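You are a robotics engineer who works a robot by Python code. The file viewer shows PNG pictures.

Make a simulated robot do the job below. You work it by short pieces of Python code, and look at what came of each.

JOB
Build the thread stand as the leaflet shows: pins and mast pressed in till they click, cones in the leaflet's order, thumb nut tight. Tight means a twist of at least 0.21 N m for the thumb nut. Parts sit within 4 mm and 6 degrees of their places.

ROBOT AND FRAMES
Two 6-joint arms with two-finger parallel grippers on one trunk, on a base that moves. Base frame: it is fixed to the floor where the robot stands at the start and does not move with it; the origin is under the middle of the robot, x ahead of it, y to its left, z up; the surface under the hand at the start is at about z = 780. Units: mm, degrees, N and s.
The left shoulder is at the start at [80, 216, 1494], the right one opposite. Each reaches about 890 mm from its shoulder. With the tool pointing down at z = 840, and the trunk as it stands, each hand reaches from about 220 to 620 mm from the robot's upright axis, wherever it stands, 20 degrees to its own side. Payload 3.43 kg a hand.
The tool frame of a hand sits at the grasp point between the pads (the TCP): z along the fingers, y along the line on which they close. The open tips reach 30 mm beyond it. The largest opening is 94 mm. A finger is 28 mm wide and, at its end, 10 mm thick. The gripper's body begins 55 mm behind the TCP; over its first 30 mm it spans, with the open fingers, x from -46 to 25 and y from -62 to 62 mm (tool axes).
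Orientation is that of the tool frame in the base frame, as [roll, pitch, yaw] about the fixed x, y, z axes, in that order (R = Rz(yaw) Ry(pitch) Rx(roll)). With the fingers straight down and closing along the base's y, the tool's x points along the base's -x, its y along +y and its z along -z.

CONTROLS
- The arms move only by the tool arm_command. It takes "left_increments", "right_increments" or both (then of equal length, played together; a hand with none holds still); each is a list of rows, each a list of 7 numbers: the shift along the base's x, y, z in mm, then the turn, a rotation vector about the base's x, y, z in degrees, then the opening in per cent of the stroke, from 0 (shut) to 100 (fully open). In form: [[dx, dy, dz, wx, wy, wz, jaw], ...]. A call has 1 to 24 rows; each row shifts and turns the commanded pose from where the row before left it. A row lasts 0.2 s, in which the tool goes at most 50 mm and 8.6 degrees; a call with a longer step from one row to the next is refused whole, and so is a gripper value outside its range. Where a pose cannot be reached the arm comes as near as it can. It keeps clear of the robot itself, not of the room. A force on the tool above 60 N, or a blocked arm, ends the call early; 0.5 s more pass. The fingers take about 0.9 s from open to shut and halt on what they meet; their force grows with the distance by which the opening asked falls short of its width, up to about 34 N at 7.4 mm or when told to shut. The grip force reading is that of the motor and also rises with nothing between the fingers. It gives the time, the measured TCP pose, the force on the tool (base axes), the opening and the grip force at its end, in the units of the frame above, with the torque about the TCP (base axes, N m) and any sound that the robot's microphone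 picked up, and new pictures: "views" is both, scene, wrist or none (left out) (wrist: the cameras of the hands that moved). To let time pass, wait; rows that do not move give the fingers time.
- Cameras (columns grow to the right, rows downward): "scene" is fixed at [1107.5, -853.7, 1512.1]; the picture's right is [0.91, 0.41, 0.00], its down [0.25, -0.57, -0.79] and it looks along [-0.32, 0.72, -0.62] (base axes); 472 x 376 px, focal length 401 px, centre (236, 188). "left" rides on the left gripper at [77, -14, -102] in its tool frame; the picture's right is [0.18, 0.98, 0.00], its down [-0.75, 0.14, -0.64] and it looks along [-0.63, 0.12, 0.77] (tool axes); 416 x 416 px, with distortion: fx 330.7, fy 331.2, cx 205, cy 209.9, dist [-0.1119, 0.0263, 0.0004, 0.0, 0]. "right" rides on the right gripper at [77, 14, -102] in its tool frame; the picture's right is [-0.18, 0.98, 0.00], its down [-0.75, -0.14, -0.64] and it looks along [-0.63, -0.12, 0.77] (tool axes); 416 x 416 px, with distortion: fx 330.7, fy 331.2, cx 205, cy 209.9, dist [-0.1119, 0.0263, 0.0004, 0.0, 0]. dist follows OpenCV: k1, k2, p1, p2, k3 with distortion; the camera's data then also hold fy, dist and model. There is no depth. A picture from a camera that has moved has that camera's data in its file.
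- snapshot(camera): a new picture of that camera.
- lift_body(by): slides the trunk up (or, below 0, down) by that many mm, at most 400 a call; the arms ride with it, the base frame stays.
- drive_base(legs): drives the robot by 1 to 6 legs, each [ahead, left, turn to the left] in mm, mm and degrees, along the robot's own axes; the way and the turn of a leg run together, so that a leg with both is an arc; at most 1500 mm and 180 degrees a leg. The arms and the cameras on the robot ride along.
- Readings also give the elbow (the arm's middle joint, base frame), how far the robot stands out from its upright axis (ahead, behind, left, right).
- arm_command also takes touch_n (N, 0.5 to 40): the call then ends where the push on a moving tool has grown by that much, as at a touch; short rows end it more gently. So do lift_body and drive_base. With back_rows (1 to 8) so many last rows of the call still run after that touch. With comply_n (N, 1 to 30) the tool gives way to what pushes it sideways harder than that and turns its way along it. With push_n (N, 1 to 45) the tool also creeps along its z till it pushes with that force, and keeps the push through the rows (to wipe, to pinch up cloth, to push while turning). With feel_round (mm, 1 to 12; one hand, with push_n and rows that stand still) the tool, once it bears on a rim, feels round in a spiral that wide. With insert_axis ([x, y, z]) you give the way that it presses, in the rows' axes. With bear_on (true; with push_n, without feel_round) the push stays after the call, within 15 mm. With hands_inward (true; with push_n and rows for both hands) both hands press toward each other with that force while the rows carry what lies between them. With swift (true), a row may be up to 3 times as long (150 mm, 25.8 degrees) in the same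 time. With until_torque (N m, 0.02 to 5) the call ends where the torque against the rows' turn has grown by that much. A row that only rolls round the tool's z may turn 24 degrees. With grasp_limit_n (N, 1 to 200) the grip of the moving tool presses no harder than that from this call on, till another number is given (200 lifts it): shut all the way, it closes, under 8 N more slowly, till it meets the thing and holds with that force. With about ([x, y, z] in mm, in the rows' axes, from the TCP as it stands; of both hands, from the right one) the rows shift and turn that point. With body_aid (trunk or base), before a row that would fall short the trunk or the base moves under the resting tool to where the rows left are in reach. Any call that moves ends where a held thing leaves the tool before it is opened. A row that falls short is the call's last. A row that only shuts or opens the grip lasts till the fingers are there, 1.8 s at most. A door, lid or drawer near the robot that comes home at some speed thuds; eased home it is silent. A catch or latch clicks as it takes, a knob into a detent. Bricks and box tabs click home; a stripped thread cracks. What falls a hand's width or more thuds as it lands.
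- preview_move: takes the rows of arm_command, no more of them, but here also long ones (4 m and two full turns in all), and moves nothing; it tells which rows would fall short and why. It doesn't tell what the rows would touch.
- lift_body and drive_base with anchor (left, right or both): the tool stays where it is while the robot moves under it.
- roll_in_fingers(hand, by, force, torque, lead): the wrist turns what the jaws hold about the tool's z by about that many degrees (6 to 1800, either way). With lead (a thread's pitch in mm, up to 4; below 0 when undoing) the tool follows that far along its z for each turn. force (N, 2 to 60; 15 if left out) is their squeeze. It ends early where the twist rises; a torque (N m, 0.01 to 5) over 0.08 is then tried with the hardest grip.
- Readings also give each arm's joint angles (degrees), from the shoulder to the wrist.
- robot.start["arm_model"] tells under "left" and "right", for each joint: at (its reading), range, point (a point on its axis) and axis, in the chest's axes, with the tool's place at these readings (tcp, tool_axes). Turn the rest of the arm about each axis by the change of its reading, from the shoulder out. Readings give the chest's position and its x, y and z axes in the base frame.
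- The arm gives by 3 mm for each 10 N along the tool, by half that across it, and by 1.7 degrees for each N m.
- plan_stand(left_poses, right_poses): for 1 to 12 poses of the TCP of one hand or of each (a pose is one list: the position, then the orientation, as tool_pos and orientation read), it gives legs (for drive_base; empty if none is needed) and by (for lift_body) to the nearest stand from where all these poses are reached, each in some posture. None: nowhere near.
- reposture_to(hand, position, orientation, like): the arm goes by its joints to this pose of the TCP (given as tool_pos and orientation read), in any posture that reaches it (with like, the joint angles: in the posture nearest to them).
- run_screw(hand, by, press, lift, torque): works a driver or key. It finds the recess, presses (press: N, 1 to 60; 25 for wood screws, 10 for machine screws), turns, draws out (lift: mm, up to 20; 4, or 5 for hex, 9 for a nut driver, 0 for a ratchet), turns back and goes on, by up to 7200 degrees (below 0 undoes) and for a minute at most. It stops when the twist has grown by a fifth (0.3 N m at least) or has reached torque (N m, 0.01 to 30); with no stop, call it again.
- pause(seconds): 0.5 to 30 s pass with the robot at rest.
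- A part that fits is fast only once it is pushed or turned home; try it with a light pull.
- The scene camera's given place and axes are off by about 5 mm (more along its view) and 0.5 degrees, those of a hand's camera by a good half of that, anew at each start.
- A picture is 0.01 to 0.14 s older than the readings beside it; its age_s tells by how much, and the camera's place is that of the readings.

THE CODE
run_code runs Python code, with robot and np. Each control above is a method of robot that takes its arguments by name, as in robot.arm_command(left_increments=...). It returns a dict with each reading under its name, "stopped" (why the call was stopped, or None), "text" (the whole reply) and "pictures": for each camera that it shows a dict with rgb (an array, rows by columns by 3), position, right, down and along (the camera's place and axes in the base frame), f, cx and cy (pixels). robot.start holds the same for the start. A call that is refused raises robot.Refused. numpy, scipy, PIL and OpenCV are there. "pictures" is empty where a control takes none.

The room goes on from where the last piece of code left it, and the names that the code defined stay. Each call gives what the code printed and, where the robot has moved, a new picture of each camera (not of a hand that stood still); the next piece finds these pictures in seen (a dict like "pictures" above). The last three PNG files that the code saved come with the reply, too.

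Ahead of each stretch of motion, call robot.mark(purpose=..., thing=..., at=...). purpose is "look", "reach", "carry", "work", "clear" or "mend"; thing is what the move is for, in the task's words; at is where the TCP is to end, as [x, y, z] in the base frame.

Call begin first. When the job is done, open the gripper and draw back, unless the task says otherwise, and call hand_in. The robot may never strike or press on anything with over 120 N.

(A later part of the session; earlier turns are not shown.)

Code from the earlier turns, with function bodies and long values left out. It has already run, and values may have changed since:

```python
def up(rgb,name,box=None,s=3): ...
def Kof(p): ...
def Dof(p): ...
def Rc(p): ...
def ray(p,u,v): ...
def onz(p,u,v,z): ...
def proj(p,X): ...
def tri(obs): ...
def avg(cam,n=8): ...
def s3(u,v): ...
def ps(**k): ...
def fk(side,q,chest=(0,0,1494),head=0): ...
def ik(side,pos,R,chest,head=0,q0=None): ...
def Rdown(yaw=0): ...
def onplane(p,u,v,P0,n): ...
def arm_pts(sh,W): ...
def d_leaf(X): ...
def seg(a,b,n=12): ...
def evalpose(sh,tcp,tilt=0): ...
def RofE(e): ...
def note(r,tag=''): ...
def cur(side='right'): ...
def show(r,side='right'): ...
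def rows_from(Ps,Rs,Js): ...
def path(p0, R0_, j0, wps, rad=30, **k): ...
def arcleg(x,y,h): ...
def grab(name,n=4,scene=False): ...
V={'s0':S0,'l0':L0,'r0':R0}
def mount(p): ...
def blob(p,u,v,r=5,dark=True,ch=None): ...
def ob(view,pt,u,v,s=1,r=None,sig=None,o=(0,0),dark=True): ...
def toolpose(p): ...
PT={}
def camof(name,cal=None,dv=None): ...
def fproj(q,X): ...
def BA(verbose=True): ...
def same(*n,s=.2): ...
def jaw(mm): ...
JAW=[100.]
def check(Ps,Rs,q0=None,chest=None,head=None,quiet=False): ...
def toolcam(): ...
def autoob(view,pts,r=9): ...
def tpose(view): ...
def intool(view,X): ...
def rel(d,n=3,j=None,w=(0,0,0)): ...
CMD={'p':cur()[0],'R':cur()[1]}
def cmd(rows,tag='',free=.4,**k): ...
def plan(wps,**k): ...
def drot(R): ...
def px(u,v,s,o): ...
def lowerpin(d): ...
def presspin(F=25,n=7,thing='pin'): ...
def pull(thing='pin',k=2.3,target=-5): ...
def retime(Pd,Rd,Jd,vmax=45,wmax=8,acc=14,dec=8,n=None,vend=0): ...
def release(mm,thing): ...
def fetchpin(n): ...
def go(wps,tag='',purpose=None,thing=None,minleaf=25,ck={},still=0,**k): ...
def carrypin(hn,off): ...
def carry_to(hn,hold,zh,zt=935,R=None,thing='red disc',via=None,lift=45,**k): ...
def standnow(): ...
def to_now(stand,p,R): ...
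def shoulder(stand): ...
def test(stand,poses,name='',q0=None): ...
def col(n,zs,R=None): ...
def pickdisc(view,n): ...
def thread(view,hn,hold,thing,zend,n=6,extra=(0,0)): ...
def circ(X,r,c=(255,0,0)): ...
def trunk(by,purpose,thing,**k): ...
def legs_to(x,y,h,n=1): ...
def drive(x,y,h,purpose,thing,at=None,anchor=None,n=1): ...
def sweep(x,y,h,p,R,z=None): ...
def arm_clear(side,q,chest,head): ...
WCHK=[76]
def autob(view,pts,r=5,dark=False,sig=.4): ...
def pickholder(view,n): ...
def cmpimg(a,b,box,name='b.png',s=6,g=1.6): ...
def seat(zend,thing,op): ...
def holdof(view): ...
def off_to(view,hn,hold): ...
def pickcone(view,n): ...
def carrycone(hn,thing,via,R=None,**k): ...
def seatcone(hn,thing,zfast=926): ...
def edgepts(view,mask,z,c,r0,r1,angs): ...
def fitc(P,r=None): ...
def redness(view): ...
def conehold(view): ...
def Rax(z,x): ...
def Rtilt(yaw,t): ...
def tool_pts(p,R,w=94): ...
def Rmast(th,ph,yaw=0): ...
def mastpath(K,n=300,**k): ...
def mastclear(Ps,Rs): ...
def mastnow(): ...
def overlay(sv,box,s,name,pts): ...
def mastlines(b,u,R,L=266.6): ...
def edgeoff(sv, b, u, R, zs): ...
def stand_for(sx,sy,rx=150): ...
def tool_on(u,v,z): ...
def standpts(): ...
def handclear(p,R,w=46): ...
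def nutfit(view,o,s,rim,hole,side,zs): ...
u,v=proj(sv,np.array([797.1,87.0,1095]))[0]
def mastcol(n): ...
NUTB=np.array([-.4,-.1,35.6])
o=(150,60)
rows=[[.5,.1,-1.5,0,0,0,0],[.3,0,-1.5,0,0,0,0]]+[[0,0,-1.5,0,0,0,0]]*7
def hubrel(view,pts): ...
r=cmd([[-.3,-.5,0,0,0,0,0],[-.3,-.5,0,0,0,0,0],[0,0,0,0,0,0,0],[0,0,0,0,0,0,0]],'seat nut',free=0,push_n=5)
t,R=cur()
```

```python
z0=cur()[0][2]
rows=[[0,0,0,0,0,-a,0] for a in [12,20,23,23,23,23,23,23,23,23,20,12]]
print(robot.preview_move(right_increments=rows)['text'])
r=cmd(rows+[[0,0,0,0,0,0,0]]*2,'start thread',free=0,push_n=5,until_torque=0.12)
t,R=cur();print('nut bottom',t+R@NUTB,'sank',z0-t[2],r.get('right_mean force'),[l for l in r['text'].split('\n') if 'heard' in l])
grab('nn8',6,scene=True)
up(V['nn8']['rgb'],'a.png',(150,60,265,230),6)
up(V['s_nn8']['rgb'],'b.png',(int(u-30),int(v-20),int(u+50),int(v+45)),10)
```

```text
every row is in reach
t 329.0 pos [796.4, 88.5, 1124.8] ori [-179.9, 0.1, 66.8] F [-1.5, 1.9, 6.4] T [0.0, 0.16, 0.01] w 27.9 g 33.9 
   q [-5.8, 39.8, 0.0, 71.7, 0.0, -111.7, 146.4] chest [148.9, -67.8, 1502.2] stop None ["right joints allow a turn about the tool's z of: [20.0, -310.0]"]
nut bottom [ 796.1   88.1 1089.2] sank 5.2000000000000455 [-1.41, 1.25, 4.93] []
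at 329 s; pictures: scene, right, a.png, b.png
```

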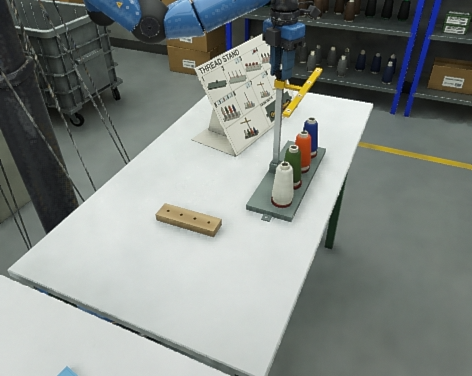

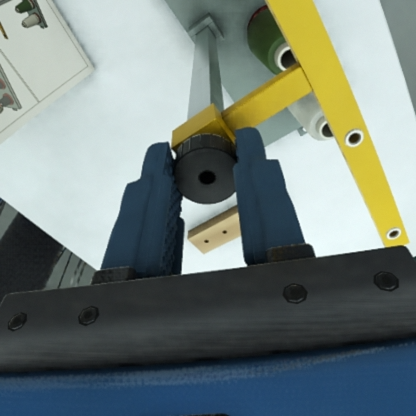

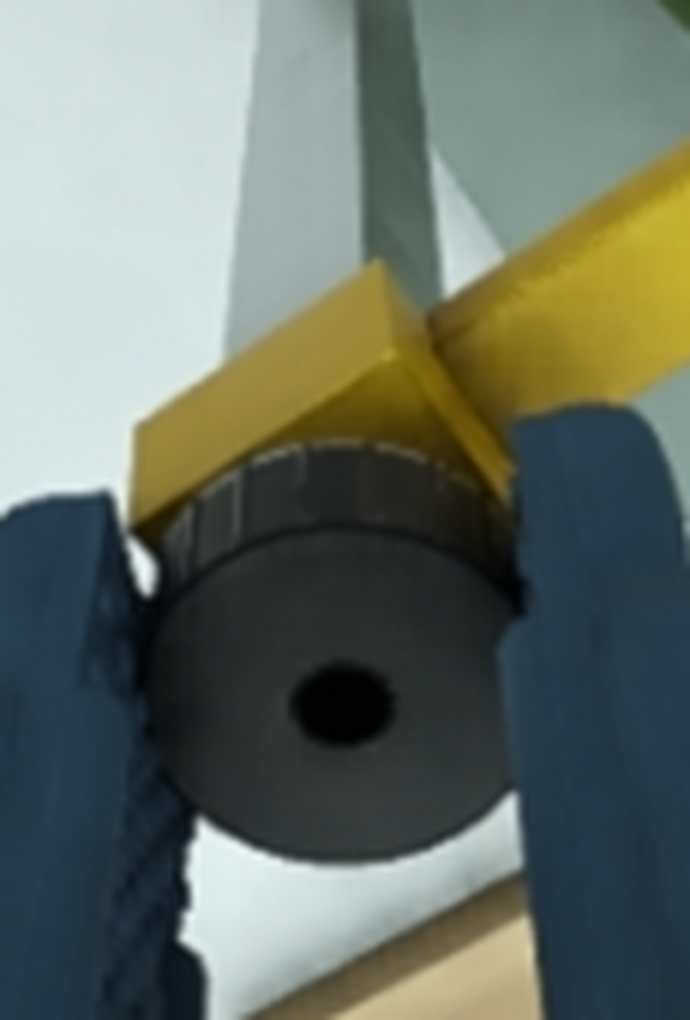

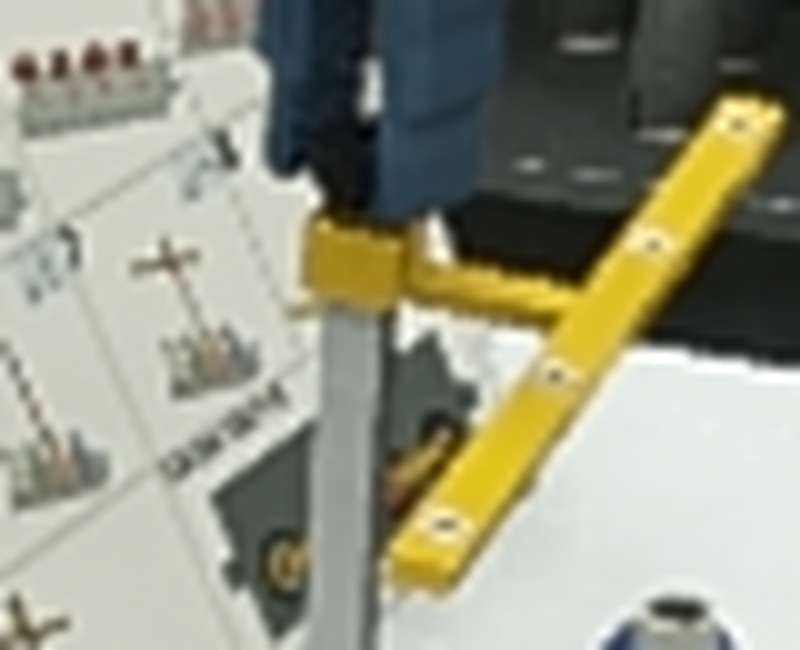

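```python
robot.mark(purpose='work',thing='thumb nut',at=[796.4,88.0,1120.5])
r=note(robot.roll_in_fingers(hand='right',by=720,lead=1.0,torque=0.3,force=15),'roll');show(r)
print([l for l in r['text'].split('\n') if not l.startswith(('left','chest','stands','trunk','arm_model'))])
CMD['p'],CMD['R']=cur()
grab('nn9',6,scene=True)
up(V['nn9']['rgb'],'a.png',(150,60,265,230),6)
up(V['s_nn9']['rgb'],'b.png',(int(u-30),int(v-20),int(u+50),int(v+45)),10)
```

```text
t 375.2 pos [795.1, 87.9, 1122.0] ori [-179.6, -0.4, 66.4] F [-0.1, -0.6, 0.3] T [0.01, -0.01, 0.0] w 44.4 g 0.0 
   q [-5.7, 39.3, 0.0, 72.2, 0.5, -111.3, 146.8] chest [150.9, -68.6, 1502.3] stop None ['fingers rolled: 720.0', 'strokes: 5']
['clock: 375.2', 'right_tool_pos: [795.1, 87.9, 1122.0]', 'right_orientation: [-179.6, -0.4, 66.4]', 'right_contact_force: [-0.1, -0.6, 0.3]', 'right_mean force: [0.43, -0.26, 0.14]', 'right_torque: [0.01, -0.01, 0.0]', 'right_gripper_width: 44.4', 'right_finger_force: 0.0', 'right_joint angles: [-5.7, 39.3, 0.0, 72.2, 0.5, -111.3, 146.8]', 'right_elbow: [536.0, -82.5, 1245.4]', 'robot x, y, heading: [152.7, -67.9, 27.4]', 'fingers rolled: 720.0', 'strokes: 5']
at 375 s; pictures: scene, right, a.png, b.png
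```

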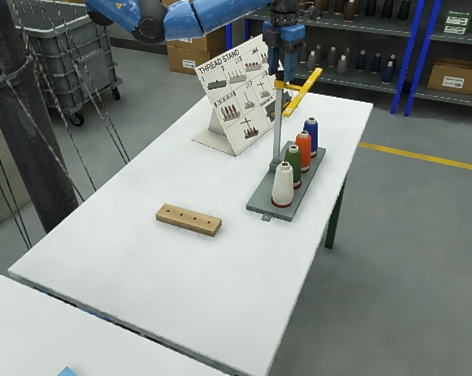

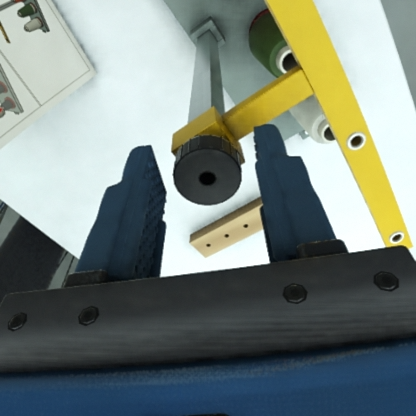

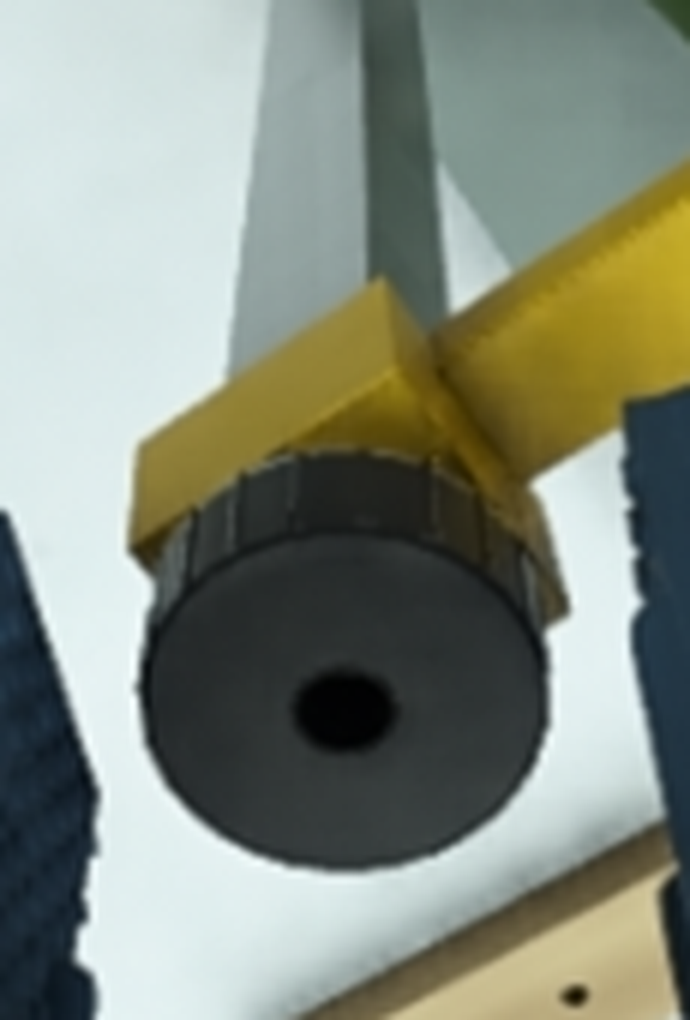

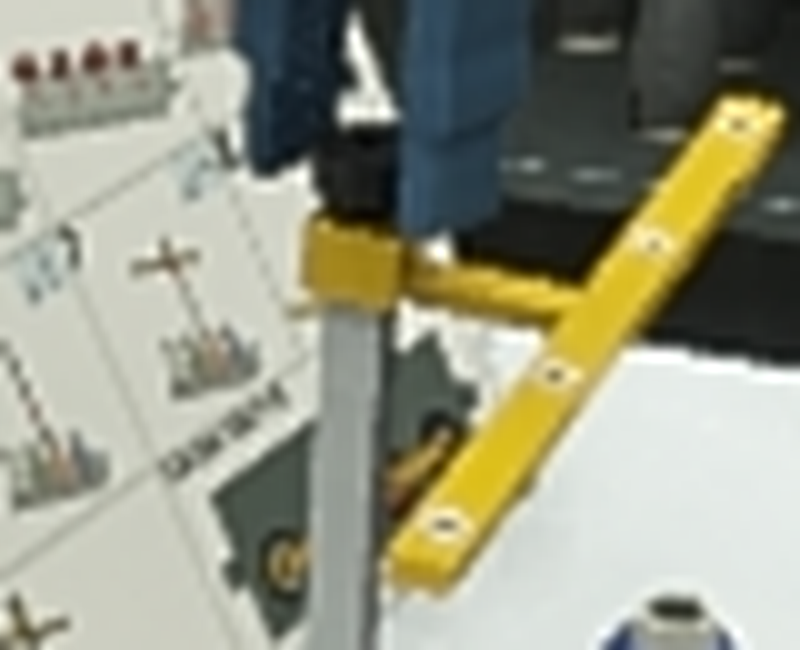

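```python
def gap(view,Atop,Btop,Abot,Bbot,hole):
    t,R=tpose(view);c=camof(view)
    A=onz(c,*px(*Atop,6,o),1084.1);B=onz(c,*px(*Btop,6,o),1084.1)
    ctr=(A+B)/2+[0,-12.8,0]
    d=ray(c,*px(*hole,6,o));oo=np.array(c['position']);k=((ctr-oo)[:2]@d[:2])/(d[:2]@d[:2])
    print(view,A,B,'centre',ctr,'nut top',oo+k*d,'tcp',t)
gap('nn8',(392,352),(131,531),None,None,(342,704))
gap('nn9',(394,370),(128,551),None,None,(345,711))
```

```text
nn8 [ 809.5  101.4 1084.1] [ 783.9  100.3 1084.1] centre [ 796.7   88.1 1084.1] nut top [ 796.1   88.4 1104.3] tcp [ 796.4   88.5 1124.8]
nn9 [ 808.2  100.9 1084.1] [ 782.4   99.9 1084.1] centre [ 795.3   87.6 1084.1] nut top [ 794.9   87.8 1102.3] tcp [ 795.1   87.9 1122. ]
at 375 s; pictures: none, as the robot has not moved
```

```python
robot.mark(purpose='work',thing='thumb nut',at=[795.8,88.0,1119.0])
r=note(robot.roll_in_fingers(hand='right',by=1400,lead=1.0,torque=0.3,force=15),'roll');show(r)
print([l for l in r['text'].split('\n') if not l.startswith(('left','chest','stands','trunk','arm_model'))])
CMD['p'],CMD['R']=cur()
grab('nn10',6,scene=True)
up(V['nn10']['rgb'],'a.png',(150,60,265,230),6)
up(V['s_nn10']['rgb'],'b.png',(int(u-30),int(v-20),int(u+50),int(v+45)),10)
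```

```text
t 428.9 pos [795.5, 87.2, 1121.4] ori [179.4, 0.4, -147.7] F [0.1, 0.2, 0.6] T [-0.01, 0.02, -0.01] w 44.1 g 0.1 
   q [-5.7, 39.1, 0.0, 72.3, 0.6, -111.0, 0.9] chest [150.8, -68.7, 1502.3] stop the twist at the wrist rose to the torque asked for ['fingers rolled: 570.0', 'strokes: 6', 'stopped: the twist at the wrist rose to the torque asked for']
['clock: 428.9', 'right_tool_pos: [795.5, 87.2, 1121.4]', 'right_orientation: [179.4, 0.4, -147.7]', 'right_contact_force: [0.1, 0.2, 0.6]', 'right_mean force: [0.28, 0.1, 0.17]', 'right_torque: [-0.01, 0.02, -0.01]', 'right_gripper_width: 44.1', 'right_finger_force: 0.1', 'right_joint angles: [-5.7, 39.1, 0.0, 72.3, 0.6, -111.0, 0.9]', 'right_elbow: [533.8, -83.8, 1244.3]', 'robot x, y, heading: [152.7, -67.9, 27.4]', 'fingers rolled: 570.0', 'strokes: 6', 'stopped: the twist at the wrist rose to the torque asked for']
at 429 s; pictures: scene, right, a.png, b.png
```

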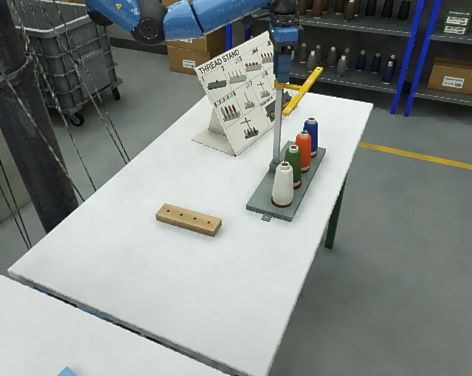

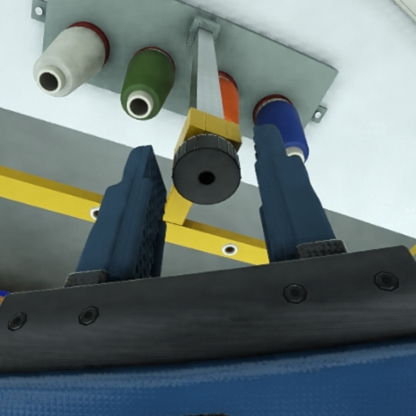

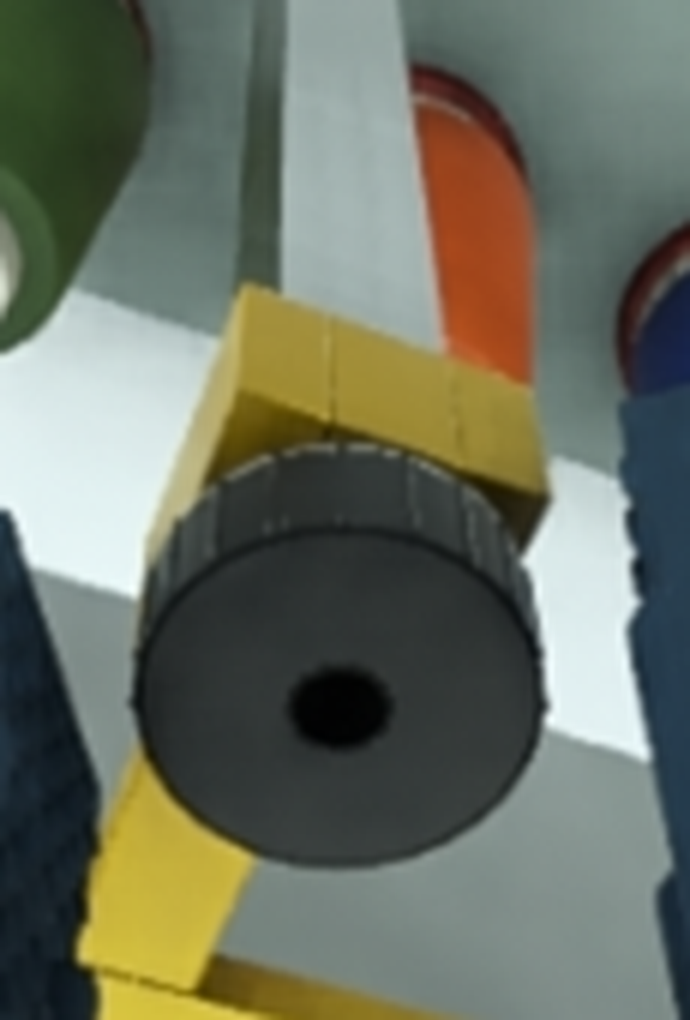

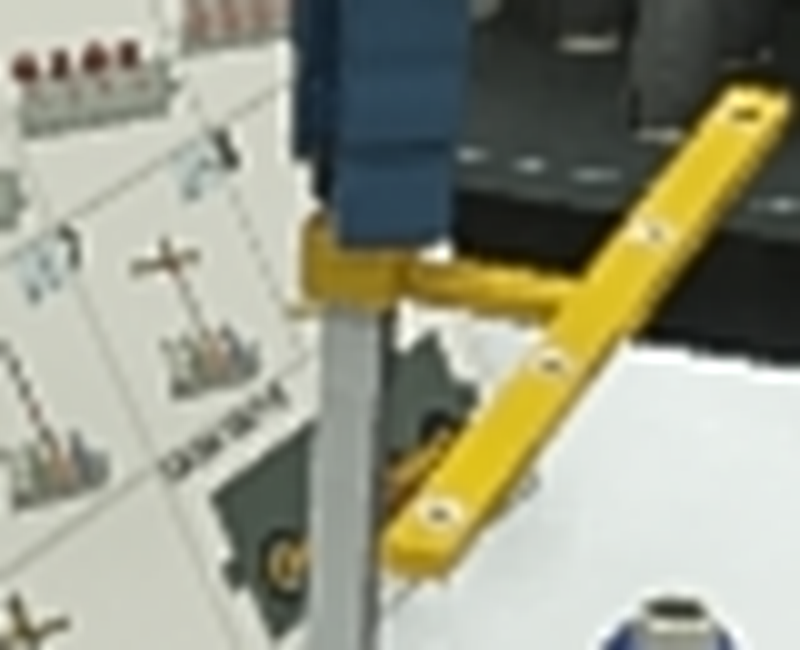

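```python
JAW[0]=jaw(44); WCHK[0]=60
p0=CMD['p']
wps=[(p0+[-3,-2,19],None,None,10),((650,-45,1135),Rtilt(28,30),jaw(60))]
Ps,Rs,Js=path(p0,CMD['R'],JAW[0],wps)
for p,R in zip(Ps,Rs): print(p,handclear(p,R,44))
r=go(wps,'draw back','clear','thumb nut',still=1)
grab('end',6,scene=True)
up(V['end']['rgb'],'a.png',None,2.2)
up(V['s_end']['rgb'],'b.png',(215,50,345,230),5)
```

```text
[ 795.5   87.2 1121.4] [ 76.4 104.3 106.4   5. ]
[ 793.8   86.1 1131.9] [ 86.9 115.  116.9  10.6]
[ 779.2   73.  1139.9] [ 96.1 128.1 126.1  16.5]
[ 751.5   47.8 1138.8] [102.5 145.7 132.4  33.2]
[ 720.5   19.4 1137.7] [122.1 174.9 151.   66.2]
[ 695.1   -3.8 1136.7] [146.6 203.2 174.9  96. ]
[ 675.4  -21.8 1136. ] [169.  226.9 197.3 119.5]
[ 661.3  -34.7 1135.4] [186.1 244.4 214.7 136.5]
[ 652.8  -42.4 1135.1] [196.7 255.  225.6 146.8]
[ 650.  -45. 1135.] [200.3 258.6 229.3 150.2]
rows 9 ikerr 0.7 leaf arm/tool [246.  211.8] elbow z 1138 qmin [  -5.6   -5.2   72.5   -0.5 -115.     0.5] qmax [ -1.2  39.2 134.9   0.6 -99.7   1.1]
t 431.5 pos [650.2, -44.4, 1135.4] ori [179.8, 29.7, -152.1] F [0.9, 0.3, 0.5] T [0.01, -0.06, -0.01] w 59.3 g 0.1 
   q [-1.1, -4.9, 0.0, 134.7, 0.0, -99.9, 0.5] chest [150.5, -68.9, 1502.3] stop None ["right joints allow a turn about the tool's z of: [170.0, -170.0]"]
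at 432 s; pictures: scene, right, a.png, b.png
```

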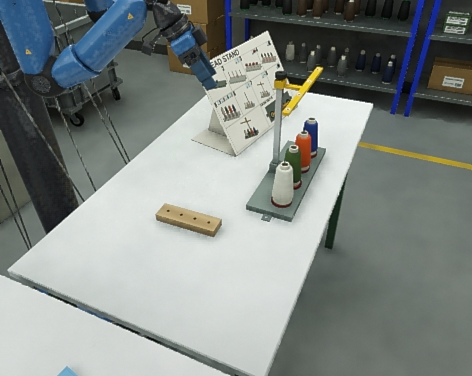

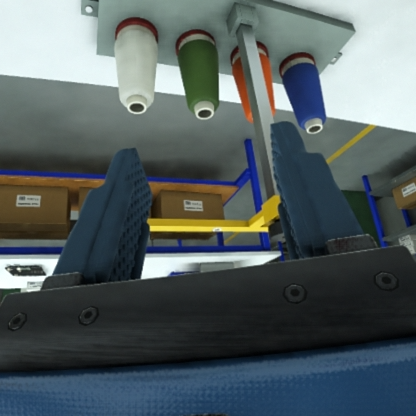

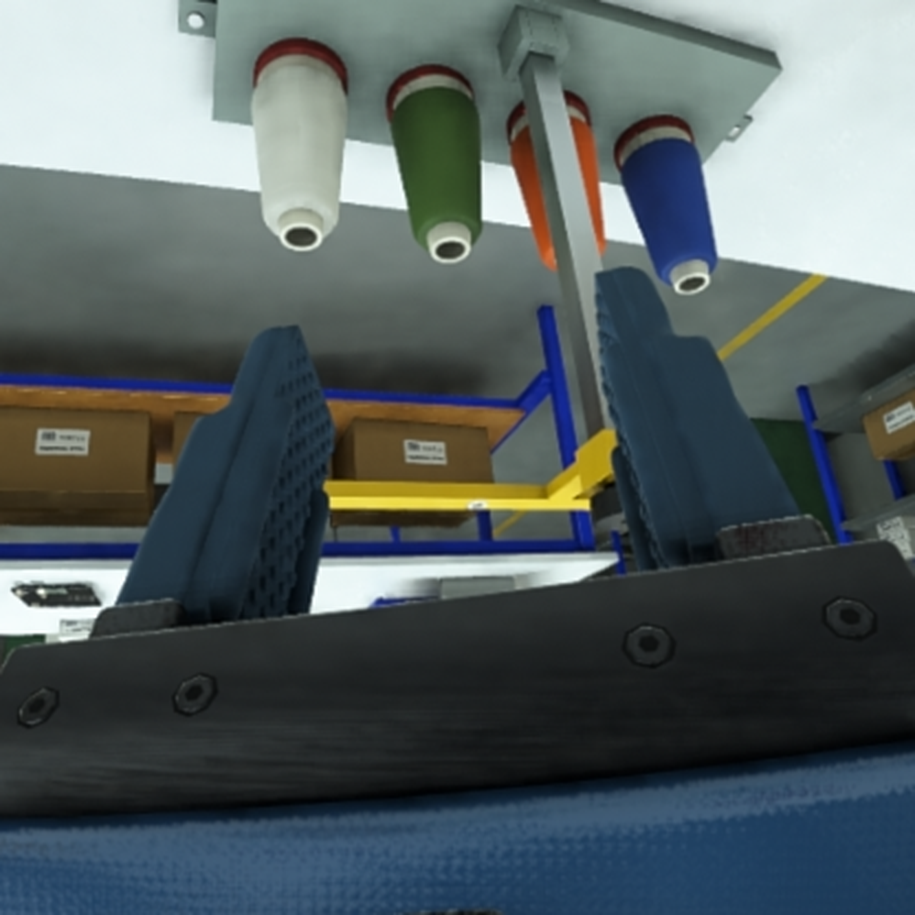

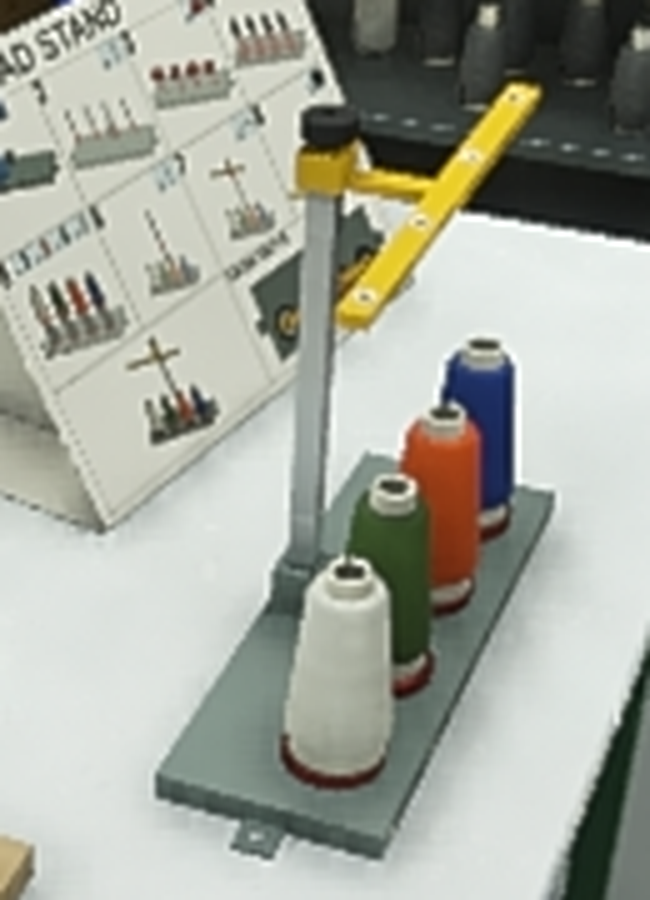

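```python
sv=camof('s_end')
E=[onz(sv,*px(a,b,5,(215,50)),1073.0) for a,b in [(363,298),(419,222),(472,156),(519,97)]]
for e,k in zip(E,['h1','h2','h3','h4']): print(e,PT[k])
print('bar yaw',np.degrees(np.arctan2(*(E[3]-E[0])[[1,0]]))-90)
a=np.asarray(V['s0']['rgb'],float);b=np.asarray(V['s_end']['rgb'],float)
up(np.hstack([a,b]),'a.png',None,1.6)
up(np.clip(np.abs(a-b*a.mean()/b.mean())*3,0,255),'b.png',None,2)
up(np.asarray(V['g3']['rgb'])[::-1,::-1],'c.png',(250,135,416,260),6)
```

```text
[ 859.7  -40.5 1073. ] [862.2 -39.1 794.4]
[ 858.9   46.3 1073. ] [861.3  45.7 794.4]
[ 860.3  132.4 1073. ] [860.5 130.6 794.4]
[ 861.4  218.7 1073. ] [859.7 215.4 794.4]
bar yaw -0.3587189302448621
at 432 s; pictures: a.png, b.png, c.png
```

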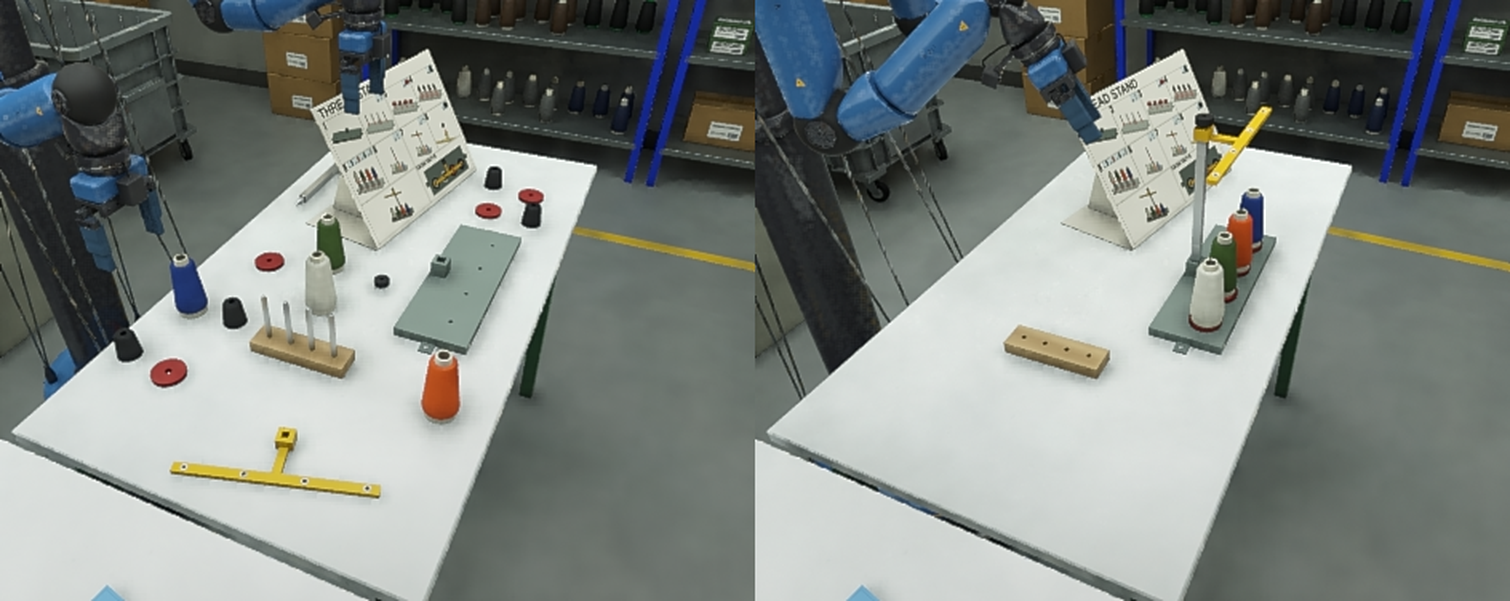

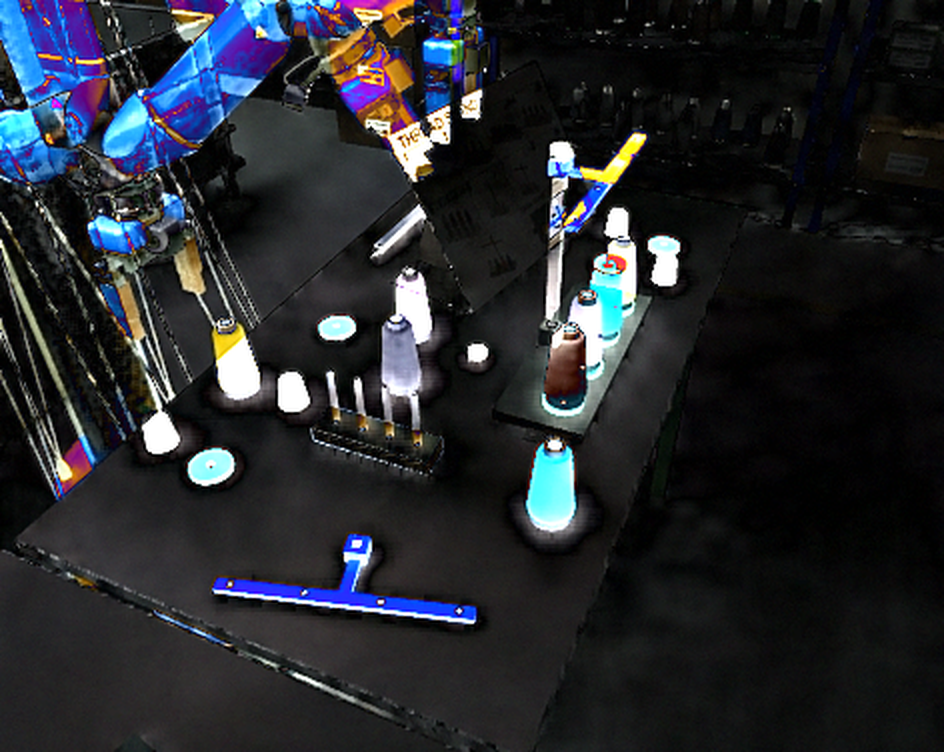

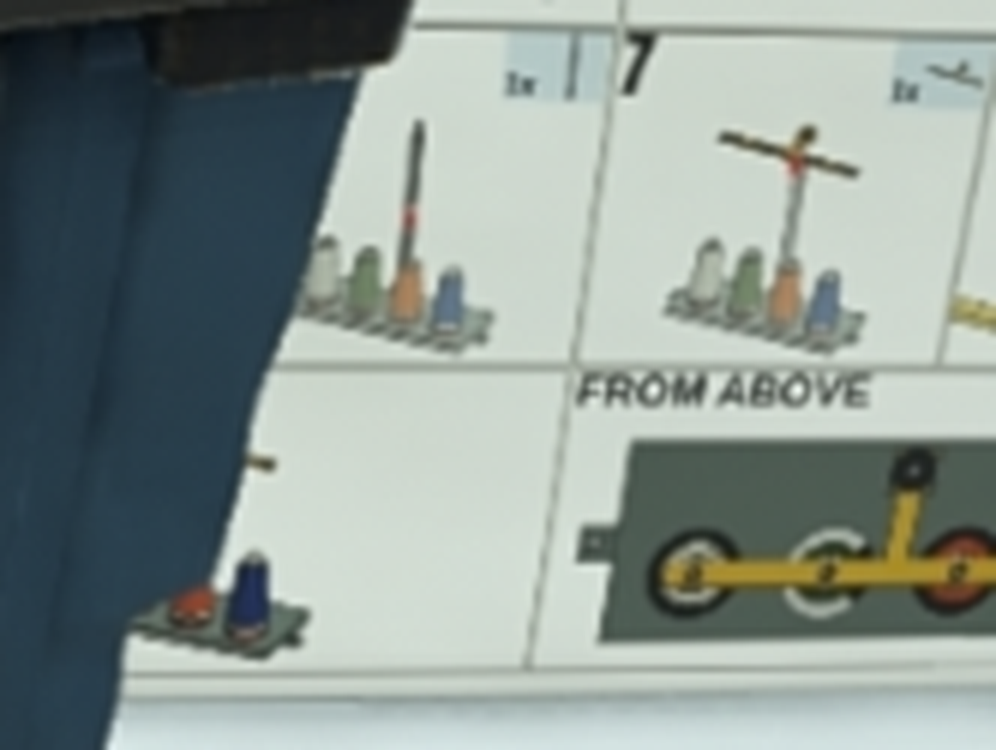

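Request:
hand_in()

```text
Handed in.
```

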